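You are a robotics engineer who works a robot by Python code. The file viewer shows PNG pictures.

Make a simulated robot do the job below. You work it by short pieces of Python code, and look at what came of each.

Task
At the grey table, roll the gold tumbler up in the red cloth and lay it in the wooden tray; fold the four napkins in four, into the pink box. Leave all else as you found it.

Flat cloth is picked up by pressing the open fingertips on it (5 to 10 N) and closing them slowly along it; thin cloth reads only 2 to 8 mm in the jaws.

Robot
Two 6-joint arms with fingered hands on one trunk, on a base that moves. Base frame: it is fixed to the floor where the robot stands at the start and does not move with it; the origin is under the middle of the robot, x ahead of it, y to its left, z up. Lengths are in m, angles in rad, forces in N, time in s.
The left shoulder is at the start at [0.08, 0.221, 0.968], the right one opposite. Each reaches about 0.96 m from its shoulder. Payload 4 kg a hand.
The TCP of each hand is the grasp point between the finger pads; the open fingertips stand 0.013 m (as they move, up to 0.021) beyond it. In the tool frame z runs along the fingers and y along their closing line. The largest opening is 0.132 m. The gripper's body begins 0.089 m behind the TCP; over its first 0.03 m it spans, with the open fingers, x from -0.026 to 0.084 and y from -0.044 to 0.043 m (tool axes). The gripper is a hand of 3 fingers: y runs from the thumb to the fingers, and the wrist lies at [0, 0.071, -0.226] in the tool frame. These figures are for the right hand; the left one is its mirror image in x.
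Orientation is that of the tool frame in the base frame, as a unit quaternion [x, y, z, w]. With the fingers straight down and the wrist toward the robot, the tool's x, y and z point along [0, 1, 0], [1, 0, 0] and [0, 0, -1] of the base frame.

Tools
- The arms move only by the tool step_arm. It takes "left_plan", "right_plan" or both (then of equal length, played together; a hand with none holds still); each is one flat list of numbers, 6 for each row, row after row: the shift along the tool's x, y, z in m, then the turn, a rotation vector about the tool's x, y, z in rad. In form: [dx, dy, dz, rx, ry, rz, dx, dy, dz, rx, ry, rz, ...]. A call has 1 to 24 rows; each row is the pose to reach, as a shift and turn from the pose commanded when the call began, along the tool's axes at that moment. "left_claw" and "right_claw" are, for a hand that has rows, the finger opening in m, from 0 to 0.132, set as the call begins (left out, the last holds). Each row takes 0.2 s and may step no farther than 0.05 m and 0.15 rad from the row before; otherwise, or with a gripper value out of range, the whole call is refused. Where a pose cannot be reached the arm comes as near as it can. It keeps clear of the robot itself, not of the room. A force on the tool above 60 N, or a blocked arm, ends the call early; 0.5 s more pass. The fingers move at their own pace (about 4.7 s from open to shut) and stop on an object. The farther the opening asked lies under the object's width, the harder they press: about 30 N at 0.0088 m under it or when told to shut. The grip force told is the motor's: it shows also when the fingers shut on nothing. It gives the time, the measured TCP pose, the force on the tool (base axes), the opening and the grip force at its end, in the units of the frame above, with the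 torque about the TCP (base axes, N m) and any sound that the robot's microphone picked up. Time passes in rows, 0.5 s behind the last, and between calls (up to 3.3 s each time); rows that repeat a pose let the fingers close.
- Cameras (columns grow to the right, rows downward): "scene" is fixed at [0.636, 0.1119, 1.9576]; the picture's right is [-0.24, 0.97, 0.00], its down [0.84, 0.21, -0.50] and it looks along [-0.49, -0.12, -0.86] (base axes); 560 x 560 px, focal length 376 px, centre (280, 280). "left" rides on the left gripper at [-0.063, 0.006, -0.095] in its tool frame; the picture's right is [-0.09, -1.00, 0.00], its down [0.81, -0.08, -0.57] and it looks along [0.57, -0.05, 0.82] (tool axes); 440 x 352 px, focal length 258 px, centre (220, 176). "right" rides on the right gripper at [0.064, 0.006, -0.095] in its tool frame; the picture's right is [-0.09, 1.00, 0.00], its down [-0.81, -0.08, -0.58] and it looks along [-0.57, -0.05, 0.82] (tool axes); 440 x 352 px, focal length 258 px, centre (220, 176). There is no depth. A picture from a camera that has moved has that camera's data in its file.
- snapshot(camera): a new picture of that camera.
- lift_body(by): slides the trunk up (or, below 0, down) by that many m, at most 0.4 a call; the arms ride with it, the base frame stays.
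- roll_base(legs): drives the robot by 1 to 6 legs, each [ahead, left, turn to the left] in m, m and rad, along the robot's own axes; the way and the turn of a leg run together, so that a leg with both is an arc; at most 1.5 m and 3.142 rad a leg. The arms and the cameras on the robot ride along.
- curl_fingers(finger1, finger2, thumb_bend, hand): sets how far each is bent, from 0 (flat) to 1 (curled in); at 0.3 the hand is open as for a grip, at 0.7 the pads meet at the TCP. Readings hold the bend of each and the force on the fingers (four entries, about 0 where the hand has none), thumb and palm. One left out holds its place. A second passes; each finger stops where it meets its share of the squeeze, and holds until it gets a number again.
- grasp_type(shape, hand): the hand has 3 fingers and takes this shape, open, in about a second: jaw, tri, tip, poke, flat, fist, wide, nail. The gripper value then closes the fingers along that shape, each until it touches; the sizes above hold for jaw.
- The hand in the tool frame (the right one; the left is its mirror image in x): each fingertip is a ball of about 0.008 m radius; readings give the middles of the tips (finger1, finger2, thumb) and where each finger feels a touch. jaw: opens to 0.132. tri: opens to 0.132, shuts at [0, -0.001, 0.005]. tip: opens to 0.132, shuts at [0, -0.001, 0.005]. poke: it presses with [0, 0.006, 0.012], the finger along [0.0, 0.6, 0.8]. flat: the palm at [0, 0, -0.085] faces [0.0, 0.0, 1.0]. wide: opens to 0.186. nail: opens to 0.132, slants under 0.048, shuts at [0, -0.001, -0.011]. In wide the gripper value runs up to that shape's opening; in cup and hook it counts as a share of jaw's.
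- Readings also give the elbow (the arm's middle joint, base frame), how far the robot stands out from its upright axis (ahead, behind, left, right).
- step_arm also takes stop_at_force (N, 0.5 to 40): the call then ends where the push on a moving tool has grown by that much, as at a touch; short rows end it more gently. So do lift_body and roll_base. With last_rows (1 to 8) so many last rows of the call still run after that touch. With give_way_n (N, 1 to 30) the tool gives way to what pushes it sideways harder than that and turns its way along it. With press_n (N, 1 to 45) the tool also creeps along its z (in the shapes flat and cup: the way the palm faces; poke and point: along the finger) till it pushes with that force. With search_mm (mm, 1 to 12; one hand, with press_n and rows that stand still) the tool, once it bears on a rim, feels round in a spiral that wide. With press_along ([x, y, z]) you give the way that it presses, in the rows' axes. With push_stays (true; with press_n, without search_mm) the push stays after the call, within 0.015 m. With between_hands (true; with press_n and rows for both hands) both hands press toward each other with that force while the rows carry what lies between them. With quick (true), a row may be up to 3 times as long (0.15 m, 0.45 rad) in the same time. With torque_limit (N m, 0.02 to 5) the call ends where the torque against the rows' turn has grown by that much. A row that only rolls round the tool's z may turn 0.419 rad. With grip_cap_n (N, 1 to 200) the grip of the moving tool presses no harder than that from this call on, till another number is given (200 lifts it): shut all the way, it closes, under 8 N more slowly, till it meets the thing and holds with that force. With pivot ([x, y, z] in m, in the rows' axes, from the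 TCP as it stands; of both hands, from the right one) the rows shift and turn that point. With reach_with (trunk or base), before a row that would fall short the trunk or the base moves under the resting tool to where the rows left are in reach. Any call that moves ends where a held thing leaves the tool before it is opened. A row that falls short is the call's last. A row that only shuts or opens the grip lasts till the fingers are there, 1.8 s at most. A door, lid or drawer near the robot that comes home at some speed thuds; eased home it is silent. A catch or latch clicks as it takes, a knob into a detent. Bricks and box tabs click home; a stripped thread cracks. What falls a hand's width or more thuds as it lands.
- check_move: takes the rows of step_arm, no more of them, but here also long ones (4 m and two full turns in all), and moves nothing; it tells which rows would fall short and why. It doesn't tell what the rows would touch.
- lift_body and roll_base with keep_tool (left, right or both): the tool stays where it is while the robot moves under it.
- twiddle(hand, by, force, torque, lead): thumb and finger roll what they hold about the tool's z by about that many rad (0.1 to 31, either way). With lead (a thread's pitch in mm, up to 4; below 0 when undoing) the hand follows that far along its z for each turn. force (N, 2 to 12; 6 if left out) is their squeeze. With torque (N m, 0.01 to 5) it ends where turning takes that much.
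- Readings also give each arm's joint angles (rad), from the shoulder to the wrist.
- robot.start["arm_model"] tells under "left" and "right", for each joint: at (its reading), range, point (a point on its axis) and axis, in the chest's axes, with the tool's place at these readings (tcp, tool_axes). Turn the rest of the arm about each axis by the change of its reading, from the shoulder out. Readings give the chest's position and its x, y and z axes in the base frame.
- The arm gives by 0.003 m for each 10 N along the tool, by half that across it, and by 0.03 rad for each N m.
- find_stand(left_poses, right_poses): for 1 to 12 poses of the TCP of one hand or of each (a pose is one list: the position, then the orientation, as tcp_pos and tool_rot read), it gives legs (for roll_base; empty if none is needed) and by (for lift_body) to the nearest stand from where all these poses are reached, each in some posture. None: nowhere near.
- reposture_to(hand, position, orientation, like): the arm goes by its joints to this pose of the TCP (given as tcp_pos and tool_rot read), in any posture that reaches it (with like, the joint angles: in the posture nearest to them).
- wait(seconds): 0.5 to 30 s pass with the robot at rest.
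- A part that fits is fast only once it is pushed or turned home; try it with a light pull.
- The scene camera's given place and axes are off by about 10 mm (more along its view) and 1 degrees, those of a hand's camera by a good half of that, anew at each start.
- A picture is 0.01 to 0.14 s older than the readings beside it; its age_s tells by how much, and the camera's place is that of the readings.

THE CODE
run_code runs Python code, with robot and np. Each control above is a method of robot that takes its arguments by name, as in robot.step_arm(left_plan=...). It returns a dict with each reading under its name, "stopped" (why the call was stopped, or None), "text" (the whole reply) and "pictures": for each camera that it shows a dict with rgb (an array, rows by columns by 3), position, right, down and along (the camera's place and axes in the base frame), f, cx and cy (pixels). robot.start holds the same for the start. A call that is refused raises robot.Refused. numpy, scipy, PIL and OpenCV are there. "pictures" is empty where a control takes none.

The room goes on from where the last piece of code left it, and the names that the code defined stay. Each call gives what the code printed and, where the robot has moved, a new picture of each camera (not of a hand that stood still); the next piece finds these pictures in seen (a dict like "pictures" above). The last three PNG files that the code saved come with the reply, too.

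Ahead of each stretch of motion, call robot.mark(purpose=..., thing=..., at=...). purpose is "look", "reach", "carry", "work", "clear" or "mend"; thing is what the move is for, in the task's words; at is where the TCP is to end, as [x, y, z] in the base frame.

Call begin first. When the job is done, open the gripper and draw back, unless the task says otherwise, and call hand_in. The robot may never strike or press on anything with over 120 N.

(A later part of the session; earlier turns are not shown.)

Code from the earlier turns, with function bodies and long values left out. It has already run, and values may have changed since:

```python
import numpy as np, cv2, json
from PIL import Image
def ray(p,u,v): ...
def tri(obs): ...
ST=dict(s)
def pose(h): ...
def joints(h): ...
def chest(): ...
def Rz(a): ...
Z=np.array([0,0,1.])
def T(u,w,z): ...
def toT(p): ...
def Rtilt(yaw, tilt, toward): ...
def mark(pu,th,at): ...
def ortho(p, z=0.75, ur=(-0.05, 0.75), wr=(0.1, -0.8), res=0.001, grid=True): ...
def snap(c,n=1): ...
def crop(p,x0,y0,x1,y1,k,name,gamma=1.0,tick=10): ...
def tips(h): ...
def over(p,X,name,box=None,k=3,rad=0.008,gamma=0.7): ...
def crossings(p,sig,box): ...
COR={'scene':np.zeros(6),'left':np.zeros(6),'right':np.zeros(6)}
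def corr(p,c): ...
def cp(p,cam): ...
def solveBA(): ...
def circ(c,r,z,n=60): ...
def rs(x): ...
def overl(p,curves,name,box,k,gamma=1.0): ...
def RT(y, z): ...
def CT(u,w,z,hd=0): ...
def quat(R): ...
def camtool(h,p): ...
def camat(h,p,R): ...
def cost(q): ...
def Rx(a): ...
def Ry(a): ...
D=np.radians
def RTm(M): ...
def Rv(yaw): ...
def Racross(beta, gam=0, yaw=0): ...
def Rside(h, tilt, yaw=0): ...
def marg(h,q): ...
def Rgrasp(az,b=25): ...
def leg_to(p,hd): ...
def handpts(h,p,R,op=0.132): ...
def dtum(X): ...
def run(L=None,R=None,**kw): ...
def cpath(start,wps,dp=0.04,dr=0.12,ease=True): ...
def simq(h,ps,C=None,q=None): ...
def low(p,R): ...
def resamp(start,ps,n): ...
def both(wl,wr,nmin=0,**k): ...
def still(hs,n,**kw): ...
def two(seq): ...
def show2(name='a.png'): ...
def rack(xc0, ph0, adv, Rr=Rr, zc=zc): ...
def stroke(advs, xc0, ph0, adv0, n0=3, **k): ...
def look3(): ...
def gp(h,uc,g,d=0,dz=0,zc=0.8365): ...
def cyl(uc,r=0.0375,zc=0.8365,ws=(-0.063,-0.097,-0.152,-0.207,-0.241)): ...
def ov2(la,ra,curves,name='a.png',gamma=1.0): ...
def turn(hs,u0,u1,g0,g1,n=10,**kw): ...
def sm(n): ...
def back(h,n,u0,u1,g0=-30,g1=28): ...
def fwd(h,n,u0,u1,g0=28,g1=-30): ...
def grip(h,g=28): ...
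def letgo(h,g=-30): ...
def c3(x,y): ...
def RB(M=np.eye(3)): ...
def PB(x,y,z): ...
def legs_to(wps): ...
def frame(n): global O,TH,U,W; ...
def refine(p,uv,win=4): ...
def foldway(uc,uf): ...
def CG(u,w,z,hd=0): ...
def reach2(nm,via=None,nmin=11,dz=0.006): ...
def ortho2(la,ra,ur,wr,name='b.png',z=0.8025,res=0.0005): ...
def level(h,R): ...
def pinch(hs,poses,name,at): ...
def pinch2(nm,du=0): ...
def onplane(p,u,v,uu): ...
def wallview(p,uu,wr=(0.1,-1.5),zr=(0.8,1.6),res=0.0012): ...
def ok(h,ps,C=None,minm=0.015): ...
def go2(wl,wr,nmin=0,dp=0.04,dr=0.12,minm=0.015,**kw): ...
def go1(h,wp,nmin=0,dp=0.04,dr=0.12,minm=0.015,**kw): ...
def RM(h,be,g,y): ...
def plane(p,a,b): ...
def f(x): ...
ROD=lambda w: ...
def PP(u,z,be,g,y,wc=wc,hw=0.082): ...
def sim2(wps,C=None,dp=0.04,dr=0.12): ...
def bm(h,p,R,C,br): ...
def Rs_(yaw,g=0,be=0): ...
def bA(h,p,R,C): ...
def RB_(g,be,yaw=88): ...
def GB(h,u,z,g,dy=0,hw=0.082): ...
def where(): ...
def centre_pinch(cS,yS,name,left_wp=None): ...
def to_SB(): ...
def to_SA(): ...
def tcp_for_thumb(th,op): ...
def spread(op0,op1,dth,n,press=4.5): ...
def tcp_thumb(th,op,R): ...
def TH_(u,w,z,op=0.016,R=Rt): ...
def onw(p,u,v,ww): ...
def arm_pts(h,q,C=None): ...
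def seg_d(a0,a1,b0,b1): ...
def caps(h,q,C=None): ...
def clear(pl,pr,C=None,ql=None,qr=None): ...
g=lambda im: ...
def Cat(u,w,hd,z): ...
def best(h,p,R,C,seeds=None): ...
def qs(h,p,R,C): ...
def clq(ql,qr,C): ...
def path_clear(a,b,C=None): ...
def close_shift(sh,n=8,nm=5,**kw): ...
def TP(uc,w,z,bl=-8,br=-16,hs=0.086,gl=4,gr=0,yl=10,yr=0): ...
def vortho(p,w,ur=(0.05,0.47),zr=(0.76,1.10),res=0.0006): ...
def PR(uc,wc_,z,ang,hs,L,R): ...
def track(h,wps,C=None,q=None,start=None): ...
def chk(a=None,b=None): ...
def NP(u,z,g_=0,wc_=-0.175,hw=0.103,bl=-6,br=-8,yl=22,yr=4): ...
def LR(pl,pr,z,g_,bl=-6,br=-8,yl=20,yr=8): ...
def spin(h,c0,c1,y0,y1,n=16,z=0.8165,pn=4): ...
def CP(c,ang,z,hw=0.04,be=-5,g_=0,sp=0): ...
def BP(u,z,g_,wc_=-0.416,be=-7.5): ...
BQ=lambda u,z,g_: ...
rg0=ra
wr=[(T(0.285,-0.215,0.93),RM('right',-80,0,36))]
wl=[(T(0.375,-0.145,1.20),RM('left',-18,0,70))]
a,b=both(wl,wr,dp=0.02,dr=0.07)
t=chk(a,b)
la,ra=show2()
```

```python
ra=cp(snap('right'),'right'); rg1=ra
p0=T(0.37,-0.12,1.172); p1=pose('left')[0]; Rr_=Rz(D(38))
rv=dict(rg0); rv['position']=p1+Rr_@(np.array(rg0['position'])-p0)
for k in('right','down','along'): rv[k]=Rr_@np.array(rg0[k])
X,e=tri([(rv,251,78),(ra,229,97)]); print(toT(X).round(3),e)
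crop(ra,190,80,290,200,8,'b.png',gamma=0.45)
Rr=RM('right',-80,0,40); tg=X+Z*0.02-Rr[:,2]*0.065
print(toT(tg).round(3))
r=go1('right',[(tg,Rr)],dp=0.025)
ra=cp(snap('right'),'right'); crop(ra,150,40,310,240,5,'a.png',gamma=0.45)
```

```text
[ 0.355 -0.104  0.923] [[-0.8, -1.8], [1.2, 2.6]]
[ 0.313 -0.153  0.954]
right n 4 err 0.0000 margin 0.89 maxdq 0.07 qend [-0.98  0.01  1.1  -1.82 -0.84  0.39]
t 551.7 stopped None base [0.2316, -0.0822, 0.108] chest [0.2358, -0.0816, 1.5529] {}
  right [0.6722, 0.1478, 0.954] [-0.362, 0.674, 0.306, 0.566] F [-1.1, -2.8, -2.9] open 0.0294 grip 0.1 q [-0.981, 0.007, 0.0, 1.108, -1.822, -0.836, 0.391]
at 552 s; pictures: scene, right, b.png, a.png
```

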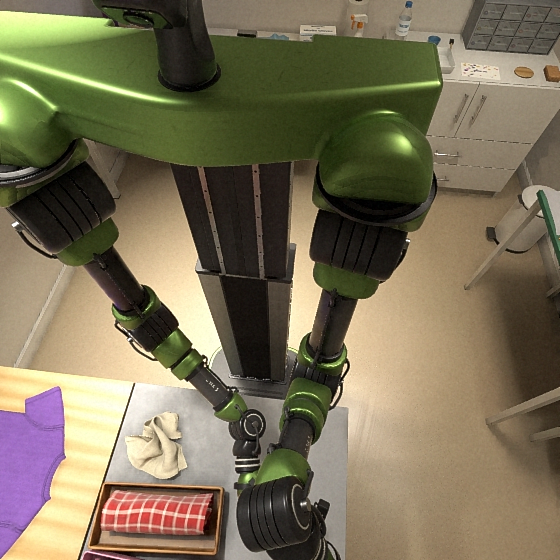

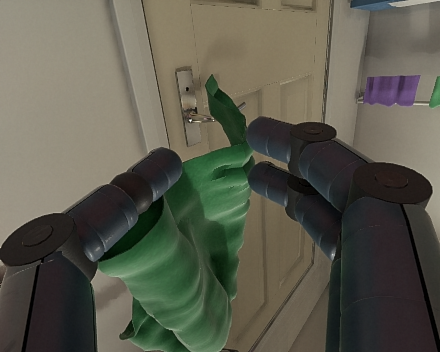

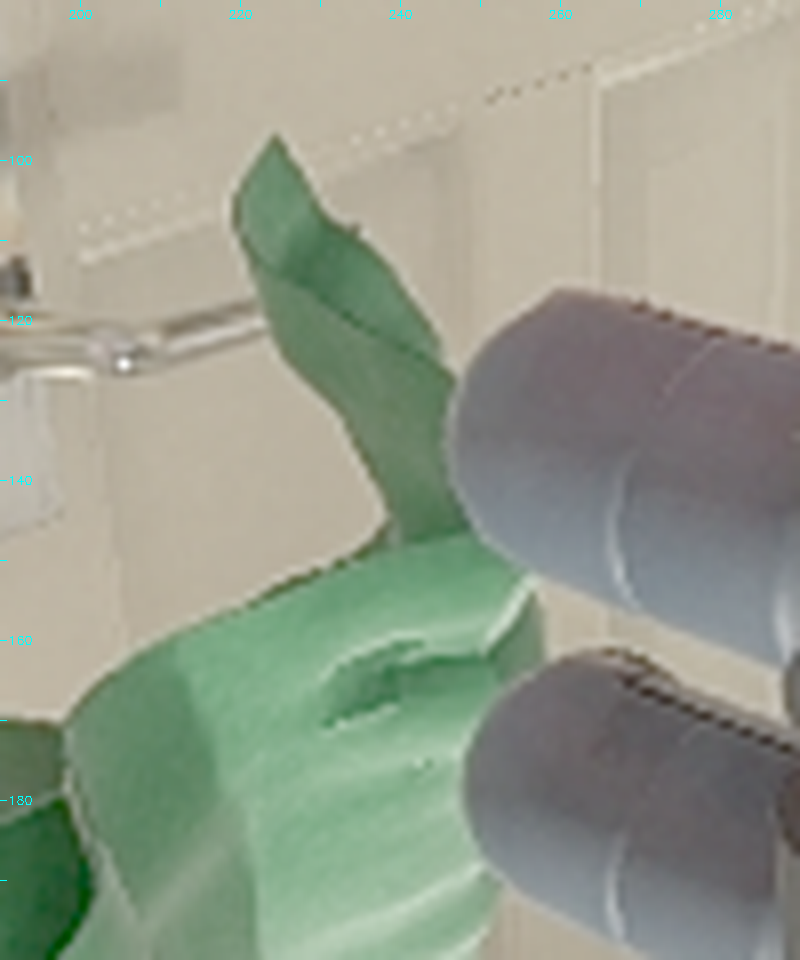

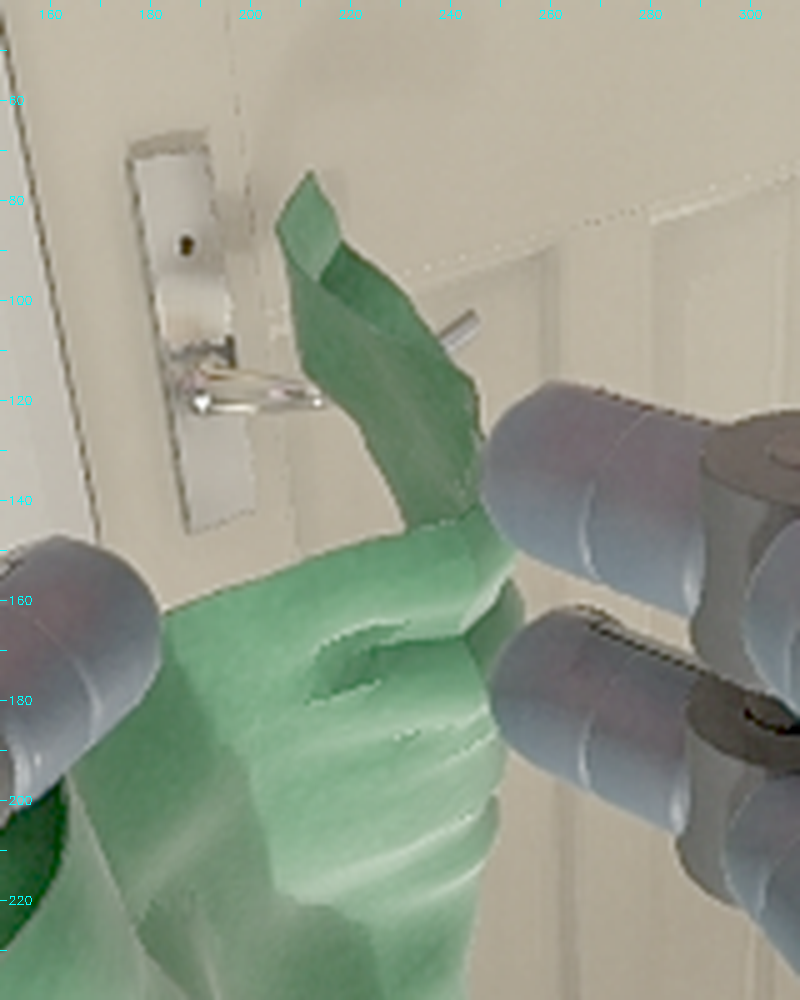

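```python
rg2=ra
for a_,b_ in [((224.5,97),(212,74.5)),((219,106),(205,85.5)),((245,127),(244,116)),((232,131),(221,125)),((250,147),(246,142)),((232,168),(214,177))]:
    X,e=tri([(rg1,*a_),(rg2,*b_)]); print(toT(X).round(3),e)
```

```text
[ 0.37  -0.091  0.922] [[0.4, -0.7], [-0.6, 1.0]]
[ 0.373 -0.096  0.929] [[0.7, -1.4], [-0.9, 1.9]]
[ 0.365 -0.065  0.957] [[0.7, -1.5], [-1.0, 2.0]]
[ 0.362 -0.094  0.955] [[-0.0, 0.1], [0.0, -0.2]]
[ 0.343 -0.092  0.967] [[0.3, -1.9], [-0.5, 2.7]]
[ 0.34  -0.13   0.976] [[-0.1, -0.2], [0.1, 0.3]]
at 552 s; pictures: none, as the robot has not moved
```

```python
Rr=RM('right',-84,0,28)
r=go1('right',[(T(0.338,-0.135,0.941),Rr),(T(0.364,-0.091,0.941),Rr)],dp=0.02,dr=0.08)
ra=cp(snap('right'),'right'); crop(ra,150,60,310,260,5,'a.png',gamma=0.45)
```

```text
right n 6 err 0.0000 margin 0.44 maxdq 0.20 qend [-0.85  0.33  0.56 -2.42 -0.73  0.96]
t 553.4 stopped None base [0.2316, -0.0822, 0.108] chest [0.2364, -0.0811, 1.5529] {}
  right [0.7151, 0.2146, 0.9396] [-0.42, 0.615, 0.375, 0.552] F [-1.0, -3.7, -3.6] open 0.0294 grip 0.1 q [-0.846, 0.318, 0.0, 0.578, -2.407, -0.73, 0.946]
at 554 s; pictures: scene, right, a.png
```

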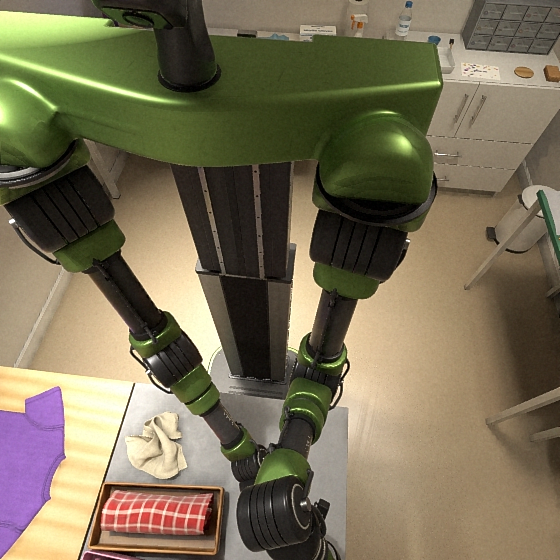

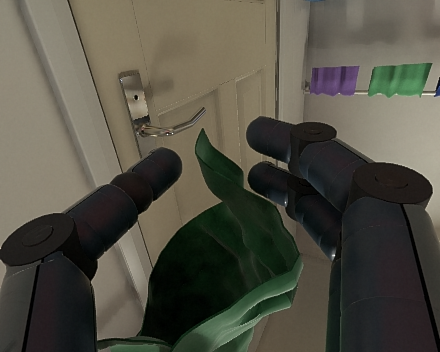

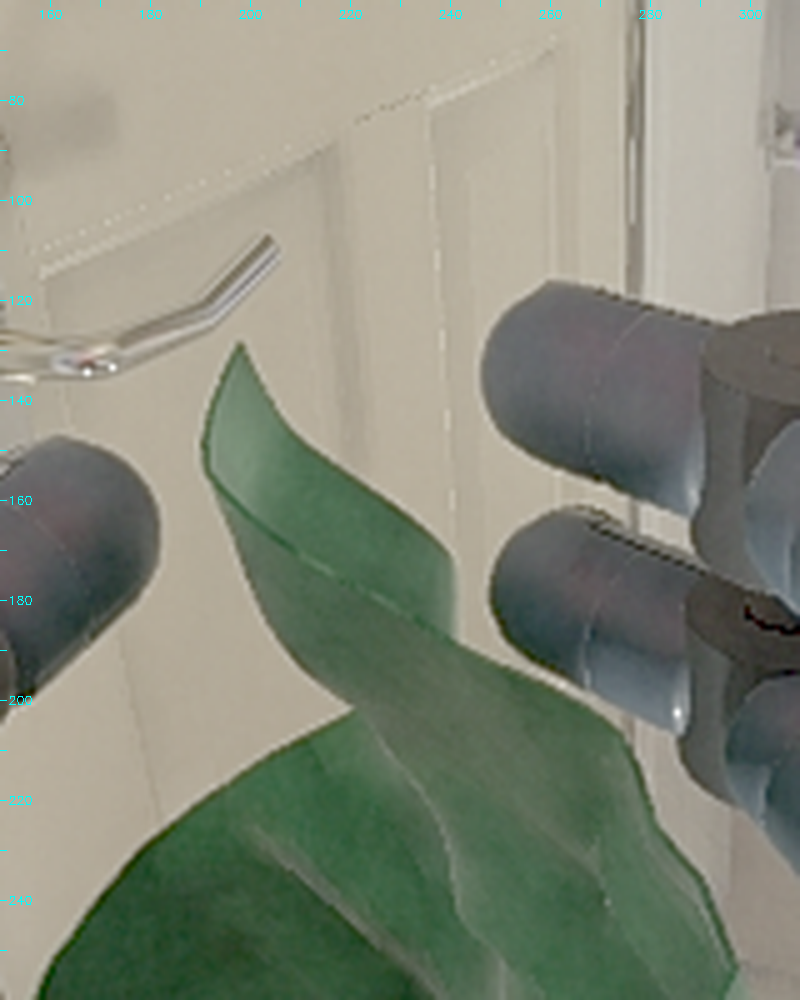

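```python
p,R=pose('right')
for a_,b_ in [((212,74.5),(198,129)),((205,85.5),(191,152)),((244,116),(240,172))]:
    X,e=tri([(rg2,*a_),(ra,*b_)]); print(toT(X).round(3),(R.T@(X-p)).round(4),e)
```

```text
[ 0.37  -0.092  0.922] [ 0.0173 -0.0048  0.0035] [[-1.6, 1.1], [2.6, -1.9]]
[ 0.366 -0.104  0.927] [ 0.0132 -0.0073 -0.0084] [[-1.8, 0.9], [2.9, -1.7]]
[ 0.365 -0.064  0.956] [-0.0192  0.0119  0.0225] [[-1.3, 0.9], [1.7, -1.3]]
at 554 s; pictures: none, as the robot has not moved
```

```python
p,R=pose('right')
r=run(R=[(p+Z*0.002,Rr)]+[(p+Z*0.004+Rr[:,2]*0.001,Rr)]*8,right_claw=0.0,grip_cap_n=10); print(ST['right_fingertips'])
ra=cp(snap('right'),'right'); crop(ra,150,60,310,260,5,'a.png',gamma=0.45)
wl=[(T(0.35,-0.085,1.18),RM('left',-18,0,60)),(T(0.29,-0.04,1.07),RM('left',-24,0,56)),(T(0.255,-0.09,0.975),RM('left',-52,0,78)),(T(0.25,-0.15,0.95),RM('left',-72,0,88))]
wr=[(T(0.36,-0.15,0.965),RM('right',-76,0,36)),(T(0.36,-0.24,1.04),RM('right',-50,0,44)),(T(0.37,-0.23,1.12),RM('right',-32,0,50)),(T(0.375,-0.20,1.15),RM('right',-28,-4,54))]
a,b=both(wl,wr,dp=0.03,dr=0.10)
print(path_clear(a,b),[round(float(np.linalg.norm(x[0]-y[0])),3) for x,y in zip(a,b)]); print(ok('left',a),ok('right',b))
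t=chk(a,b)
```

```text
t 556.3 stopped None base [0.2316, -0.0822, 0.108] chest [0.2363, -0.0813, 1.5529] {}
  right [0.7151, 0.2155, 0.944] [-0.417, 0.615, 0.378, 0.552] F [-0.8, -3.4, -3.8] open 0.0 grip 10.0 q [-0.848, 0.304, 0.0, 0.614, -2.389, -0.714, 0.93]
[[0.0122, 0.0026, 0.0052], [-0.0122, 0.0041, 0.0055], [-0.0003, -0.0051, 0.0046]]
[0.178 0.175 0.162 0.142 0.129 0.124 0.124 0.121 0.118 0.115 0.114 0.12  0.13  0.144 0.162 0.166 0.165 0.168] [0.245, 0.232, 0.218, 0.204, 0.196, 0.195, 0.198, 0.204, 0.207, 0.207, 0.208, 0.21, 0.215, 0.222, 0.229, 0.235, 0.239, 0.241]
left n 18 err 0.0000 margin 0.18 maxdq 0.37 qend [-0.8  -0.5   1.61 -1.39 -1.39  0.23]
right n 18 err 0.0000 margin 0.28 maxdq 0.25 qend [-0.81  0.32  1.79 -0.71 -1.73 -1.46]
True True
every row is in reach
left fingertips at the last pose, as now bent (base frame): [[0.608, 0.139, 0.938], [0.617, 0.139, 0.96], [0.61, 0.149, 0.949]]
right fingertips at the last pose, as now bent (base frame): [[0.728, 0.105, 1.14], [0.744, 0.12, 1.151], [0.742, 0.106, 1.146]]
at 557 s; pictures: scene, right, a.png
```

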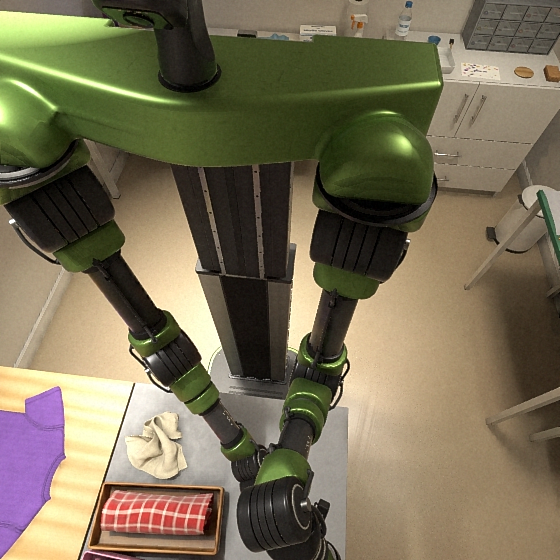

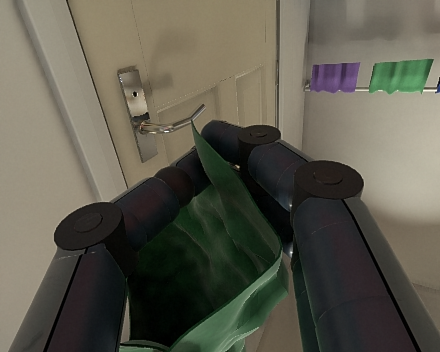

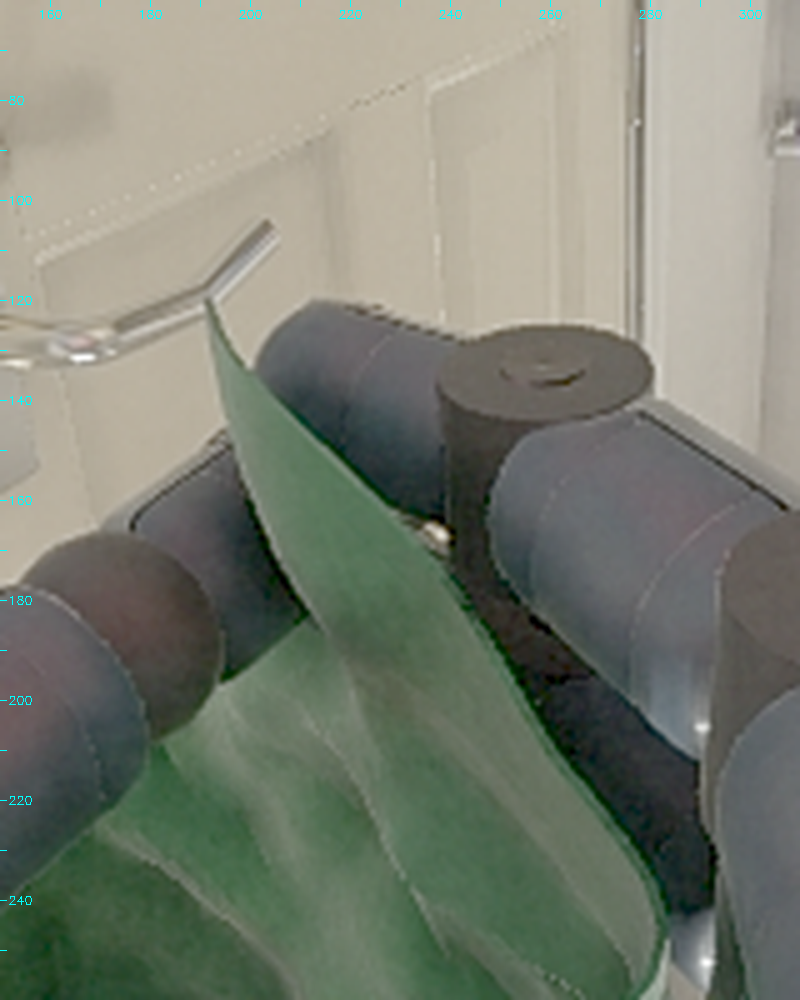

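```python
wl=[(T(0.35,-0.085,1.18),RM('left',-18,0,60)),(T(0.31,-0.04,1.09),RM('left',-20,0,54))]
wr=[(T(0.36,-0.15,0.965),RM('right',-76,0,36)),(T(0.36,-0.235,1.06),RM('right',-44,0,44))]
a,b=both(wl,wr,dp=0.03,dr=0.10)
assert ok('left',a) and ok('right',b)
mark('work','green napkin',T(0.375,-0.20,1.15))
r=run(L=a,R=b)
la,ra=show2()
```

```text
left n 9 err 0.0000 margin 0.16 maxdq 0.08 qend [ 0.21 -0.21  2.26 -0.24 -1.32 -2.31]
right n 9 err 0.0000 margin 0.72 maxdq 0.34 qend [-0.76 -0.03  1.84 -0.74 -1.15 -1.25]
t 559.2 stopped None base [0.2316, -0.0822, 0.108] chest [0.2352, -0.0813, 1.5529] {}
  left [0.6552, 0.2587, 1.0901] [0.952, -0.251, 0.169, 0.045] F [0.5, -0.6, 0.4] open 0.0 grip 9.7 q [0.215, -0.215, 0.0, 2.265, -0.241, -1.319, -2.311]
  right [0.7265, 0.0721, 1.0606] [-0.411, 0.831, 0.163, 0.338] F [-0.8, -1.3, -2.6] open 0.0 grip 10.1 q [-0.766, -0.03, 0.0, 1.843, -0.757, -1.148, -1.243]
at 560 s; pictures: scene, right, left, a.png
```

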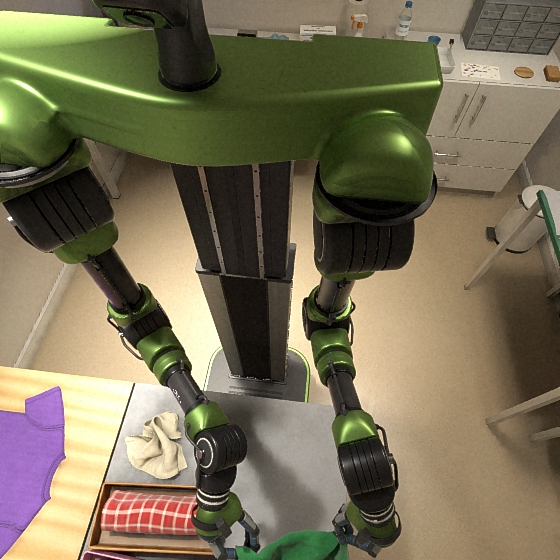

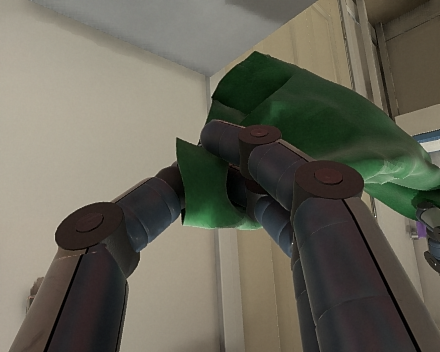

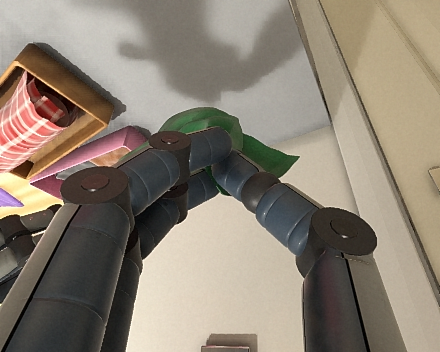

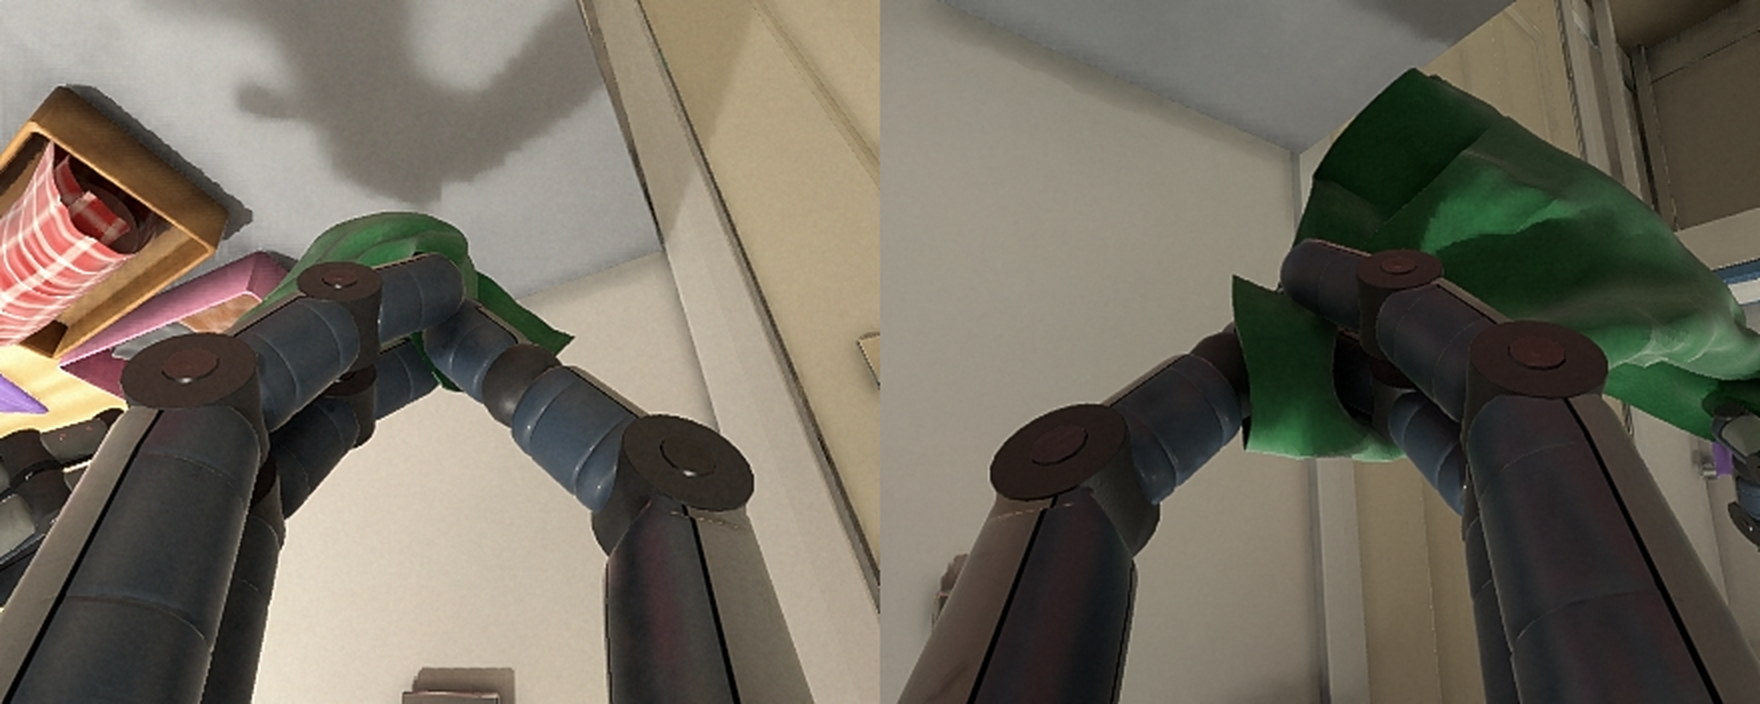

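```python
wl=[(T(0.295,-0.03,1.075),RM('left',-24,0,56)),(T(0.255,-0.08,0.975),RM('left',-52,0,78)),(T(0.25,-0.14,0.95),RM('left',-72,0,88))]
wr=[(T(0.37,-0.23,1.12),RM('right',-30,0,48)),(T(0.375,-0.20,1.15),RM('right',-24,-4,52))]
a,b=both(wl,wr,dp=0.025,dr=0.09)
a=[pose('left')]*3+a; b=[pose('right')]*3+b
print(path_clear(a,b)); assert ok('left',a) and ok('right',b)
t=chk(a,b); assert 'every row' in t
r=run(L=a,R=b,left_claw=0.03)
la,ra=show2()
```

```text
[0.113 0.113 0.113 0.123 0.124 0.127 0.132 0.139 0.147 0.157 0.166 0.176 0.176 0.174 0.176 0.178]
left n 16 err 0.0000 margin 0.30 maxdq 0.35 qend [-0.74 -0.51  1.62 -1.41 -1.34  0.23]
right n 16 err 0.0000 margin 0.25 maxdq 0.06 qend [-0.79  0.36  1.76 -0.69 -1.76 -1.54]
left hand would fall short: row 6, 7, 8, 9, 10, 11, 12, 13, 14 (row 6: the arm would meet the robot's body; short by 0.003 m and 0.017 rad; another posture of the arm reaches the last pose; with reach_with the robot looks for a place from which the rows are in reach)
left fingertips at the last pose, as now bent (base frame): [[0.607, 0.15, 0.937], [0.616, 0.15, 0.96], [0.609, 0.16, 0.949]]
right fingertips at the last pose, as now bent (base frame): [[0.729, 0.104, 1.14], [0.744, 0.12, 1.149], [0.741, 0.106, 1.146]]
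Traceback (most recent call last):
  File "code245", line 6, in <module>
    t=chk(a,b); assert 'every row' in t
                       ^^^^^^^^^^^^^^^^
AssertionError
at 561 s; pictures: scene
```

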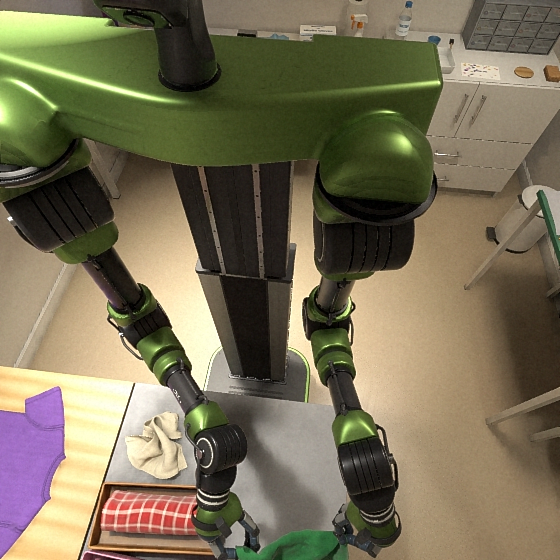

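```python
wl=[(T(0.275,-0.06,1.045),RM('left',-22,0,58)),(T(0.25,-0.125,0.97),RM('left',-48,0,78)),(T(0.255,-0.175,0.945),RM('left',-72,0,92))]
a,b=both(wl,wr,dp=0.025,dr=0.09)
a=[pose('left')]*3+a; b=[pose('right')]*3+b
print(path_clear(a,b)); assert ok('left',a) and ok('right',b)
t=chk(a,b); assert 'every row' in t
r=run(L=a,R=b,left_claw=0.03)
la,ra=show2()
```

```text
[0.113 0.113 0.113 0.106 0.103 0.101 0.099 0.103 0.114 0.129 0.134 0.137 0.138 0.135 0.137 0.142 0.149 0.153]
left n 18 err 0.0000 margin 0.31 maxdq 0.26 qend [-0.91 -0.41  1.54 -1.31 -1.56  0.24]
right n 18 err 0.0000 margin 0.25 maxdq 0.05 qend [-0.79  0.36  1.76 -0.69 -1.76 -1.54]
every row is in reach
left fingertips at the last pose, as now bent (base frame): [[0.616, 0.116, 0.932], [0.625, 0.117, 0.955], [0.617, 0.125, 0.944]]
right fingertips at the last pose, as now bent (base frame): [[0.729, 0.104, 1.14], [0.744, 0.12, 1.149], [0.741, 0.106, 1.146]]
t 565.6 stopped None base [0.2316, -0.0823, 0.108] chest [0.2354, -0.0811, 1.5529] {}
  left [0.616, 0.119, 0.9455] [0.806, 0.059, 0.587, -0.044] F [1.0, 0.1, 0.0] open 0.0305 grip 0.1 q [-0.916, -0.408, 0.0, 1.545, -1.314, -1.566, 0.241]
  right [0.7376, 0.1073, 1.1498] [-0.366, 0.907, 0.109, 0.178] F [-0.1, -1.3, -1.8] open 0.0 grip 10.0 q [-0.794, 0.353, 0.0, 1.77, -0.695, -1.761, -1.546]
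at 566 s; pictures: scene, right, left, a.png
```

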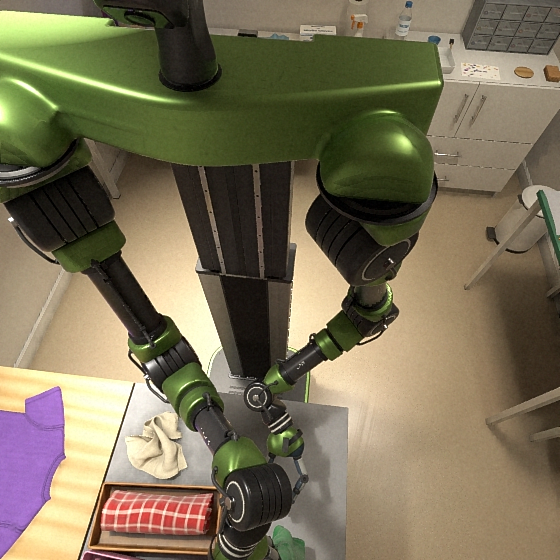

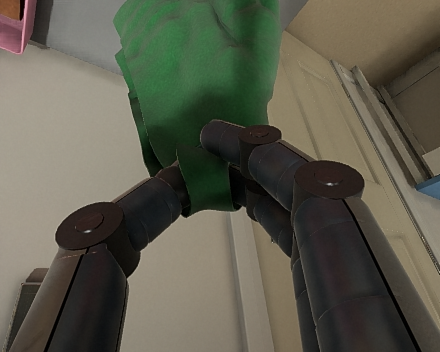

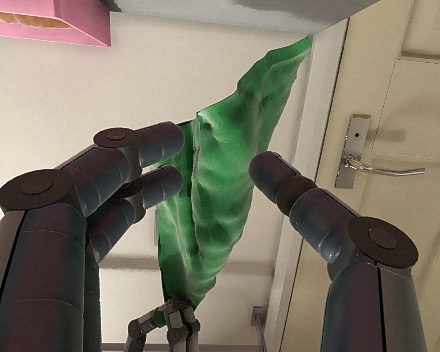

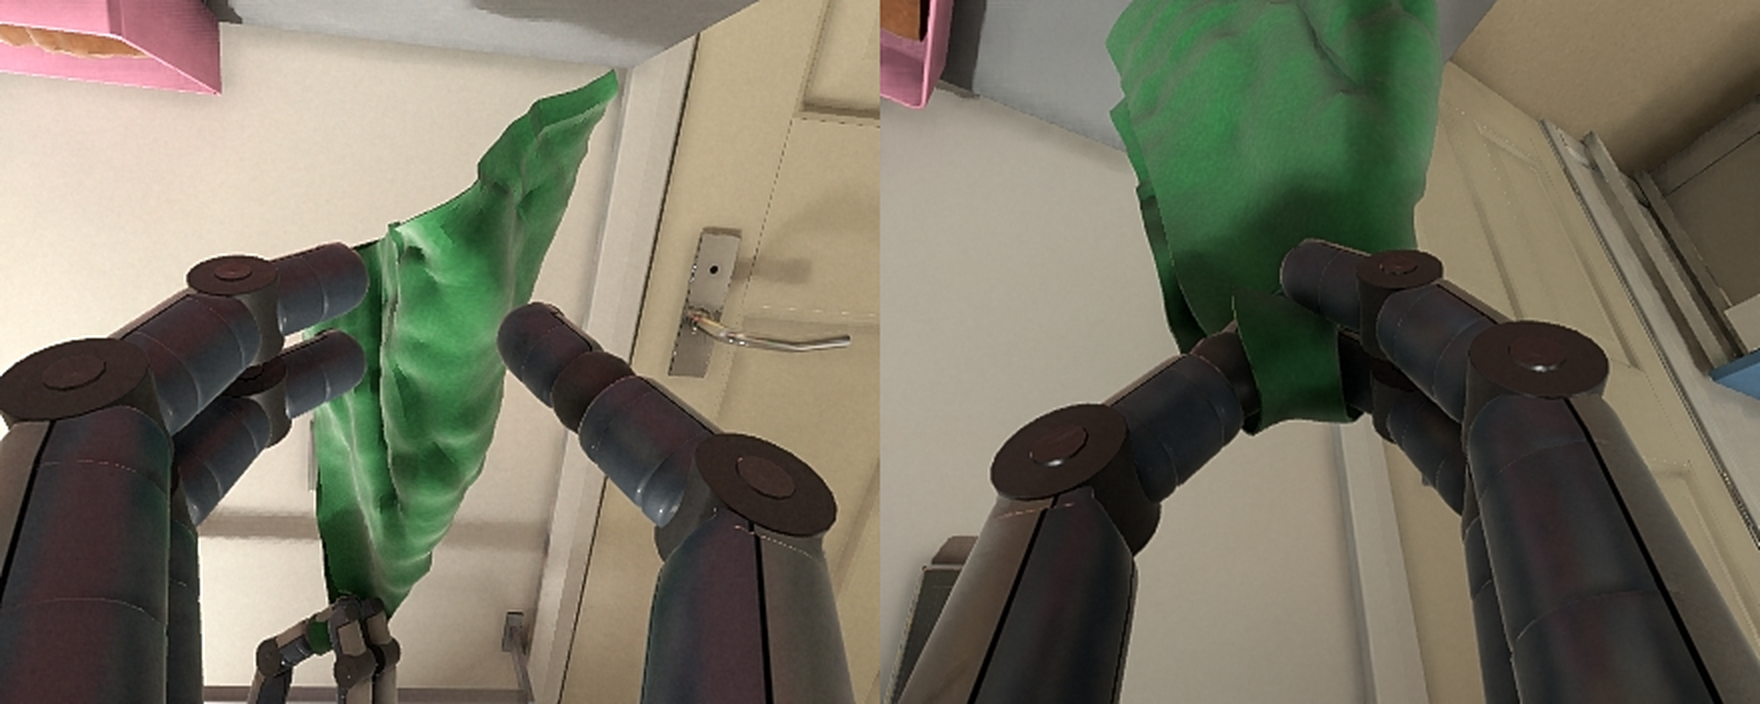

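```python
la=cp(snap('left'),'left'); ra=cp(snap('right'),'right'); lh0=la
crop(la,135,20,325,330,4,'a.png',gamma=0.5); crop(la,140,90,240,200,10,'b.png',gamma=0.5); crop(ra,100,0,300,230,4,'c.png',gamma=0.5)
```

```text
at 566 s; pictures: a.png, b.png, c.png
```

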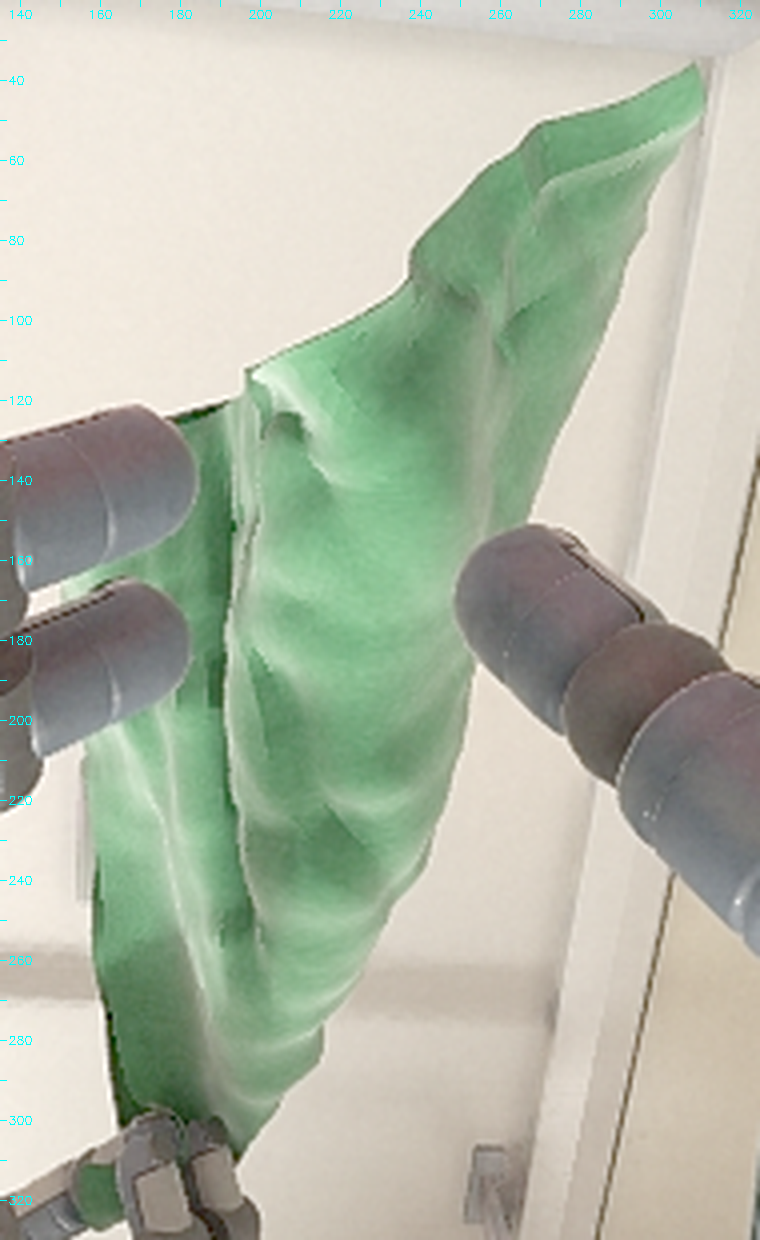

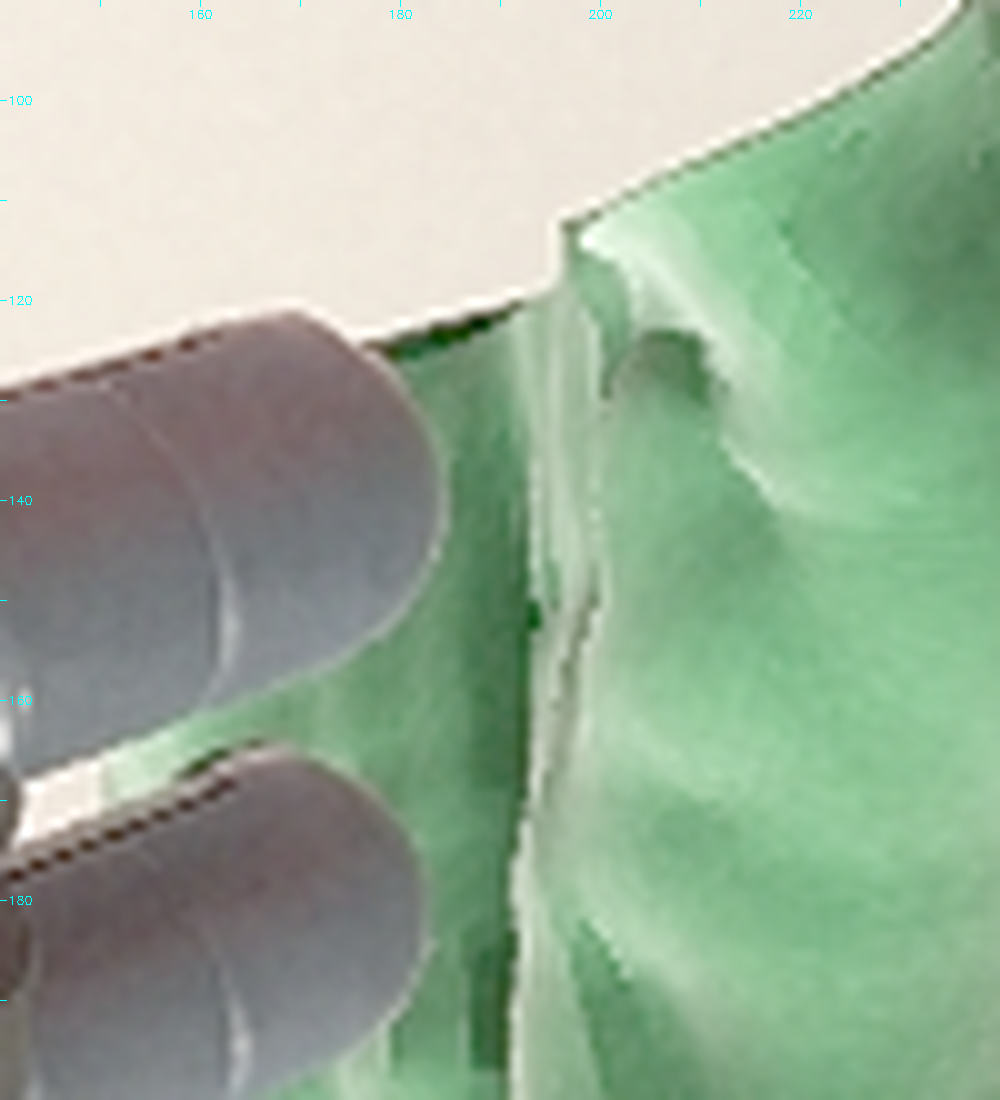

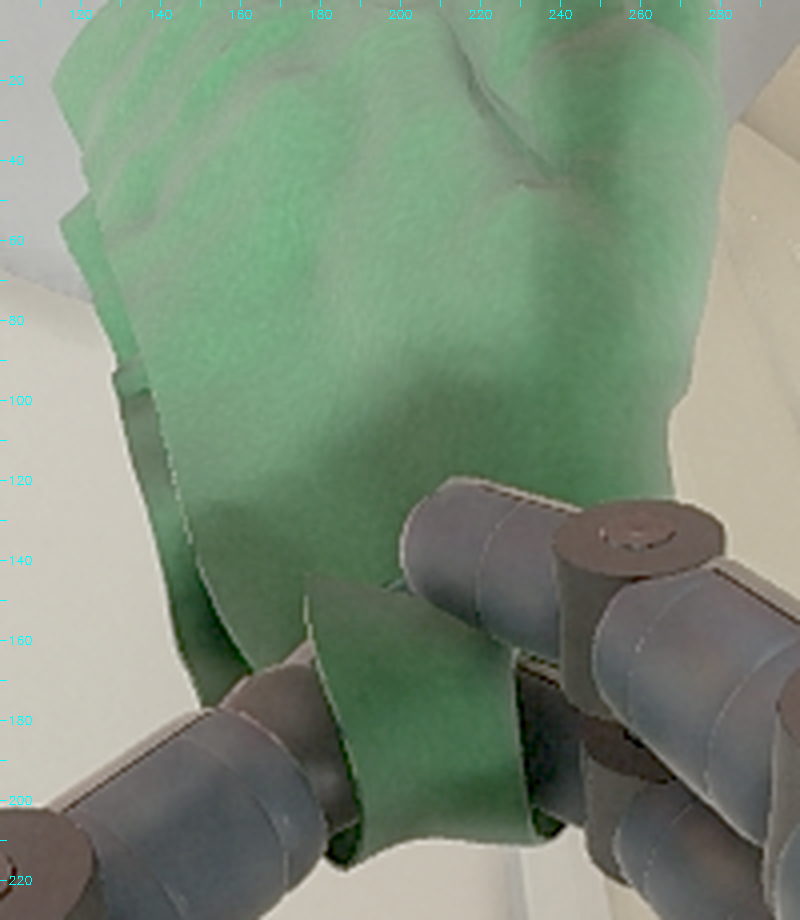

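```python
ql=joints('left'); C=chest()
for y in (120,150,180):
    out=[]
    for be in (-30,-15,0,15,30):
        for g_ in (-20,-35,-50):
            m,m5,q=track('right',[(T(0.385,-0.2,1.15),RM('right',(be-24)/2,(g_-4)/2-6,(y+52)/2)),(T(0.39,-0.2,1.15),RM('right',be,g_,y))])
            if m>0: out.append((m,be,g_,round(float(clq(ql,q,C)),3)))
    print(y,sorted(out,reverse=True)[:8])
```

```text
120 [(0.1, -30, -50, 0.139), (0.03, -15, -50, 0.161)]
150 []
180 []
at 566 s; pictures: none, as the robot has not moved
```

```python
wl=[(T(0.29,-0.27,0.965),RM('left',-76,0,118))]
wr=[(T(0.375,-0.19,1.15),RM('right',-40,-22,92))]
a,b=both(wl,wr,dp=0.02,dr=0.07)
print(path_clear(a,b)); print(ok('left',a),ok('right',b))
t=chk(a,b)
```

```text
[0.143 0.133 0.125 0.116 0.109 0.103 0.099 0.096 0.089 0.081 0.072 0.065 0.061]
left n 13 err 0.0269 margin 0.00 maxdq 0.06 qend [-1.02  0.11  1.07 -1.1  -2.01  0.42]
right n 13 err 0.0000 margin 0.06 maxdq 0.08 qend [-0.89  0.32  1.74 -0.73 -1.95 -0.59]
False True
left hand would fall short: row 11, 12, 13 (row 11: joint 5 at its end (1 is at the shoulder); short by 0.009 m and 0.035 rad; the last pose is in reach with the trunk moved by -0.7 m; with reach_with the robot looks for a place from which the rows are in reach)
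left fingertips at the last pose, as now bent (base frame): [[0.676, 0.01, 0.952], [0.681, 0.014, 0.975], [0.651, 0.05, 0.964]]
right fingertips at the last pose, as now bent (base frame): [[0.731, 0.125, 1.14], [0.75, 0.122, 1.155], [0.74, 0.115, 1.146]]
at 566 s; pictures: scene
```

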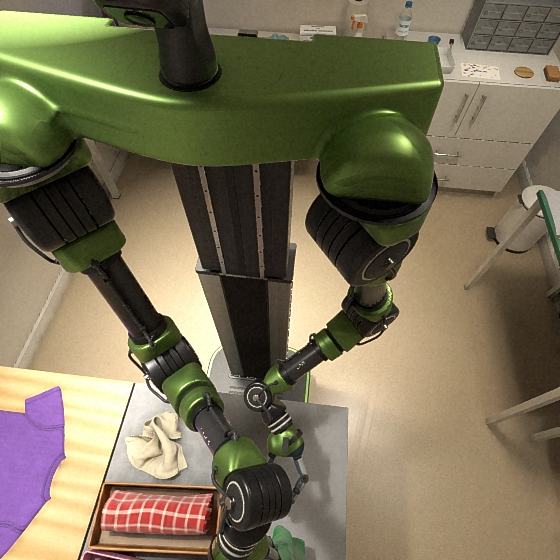

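```python
where()
```

```text
stand [-0.1498 -0.3311] -0.38 chest z 1.553 [[0.2551, -0.1751, 0.9455], [0.3746, -0.2007, 1.1498]]
at 566 s; pictures: none, as the robot has not moved
```

```python
la,ra=show2()
sc=snap('scene',3)
Image.fromarray(g(sc['rgb'])).resize((1120,1120),Image.LANCZOS).save('s.png')
print(joints('left').round(2),joints('right').round(2))
print(list(COR.keys()))
```

```text
[-0.92 -0.41  1.54 -1.31 -1.57  0.24] [-0.79  0.35  1.77 -0.7  -1.76 -1.55]
['scene', 'left', 'right']
at 566 s; pictures: a.png, s.png
```

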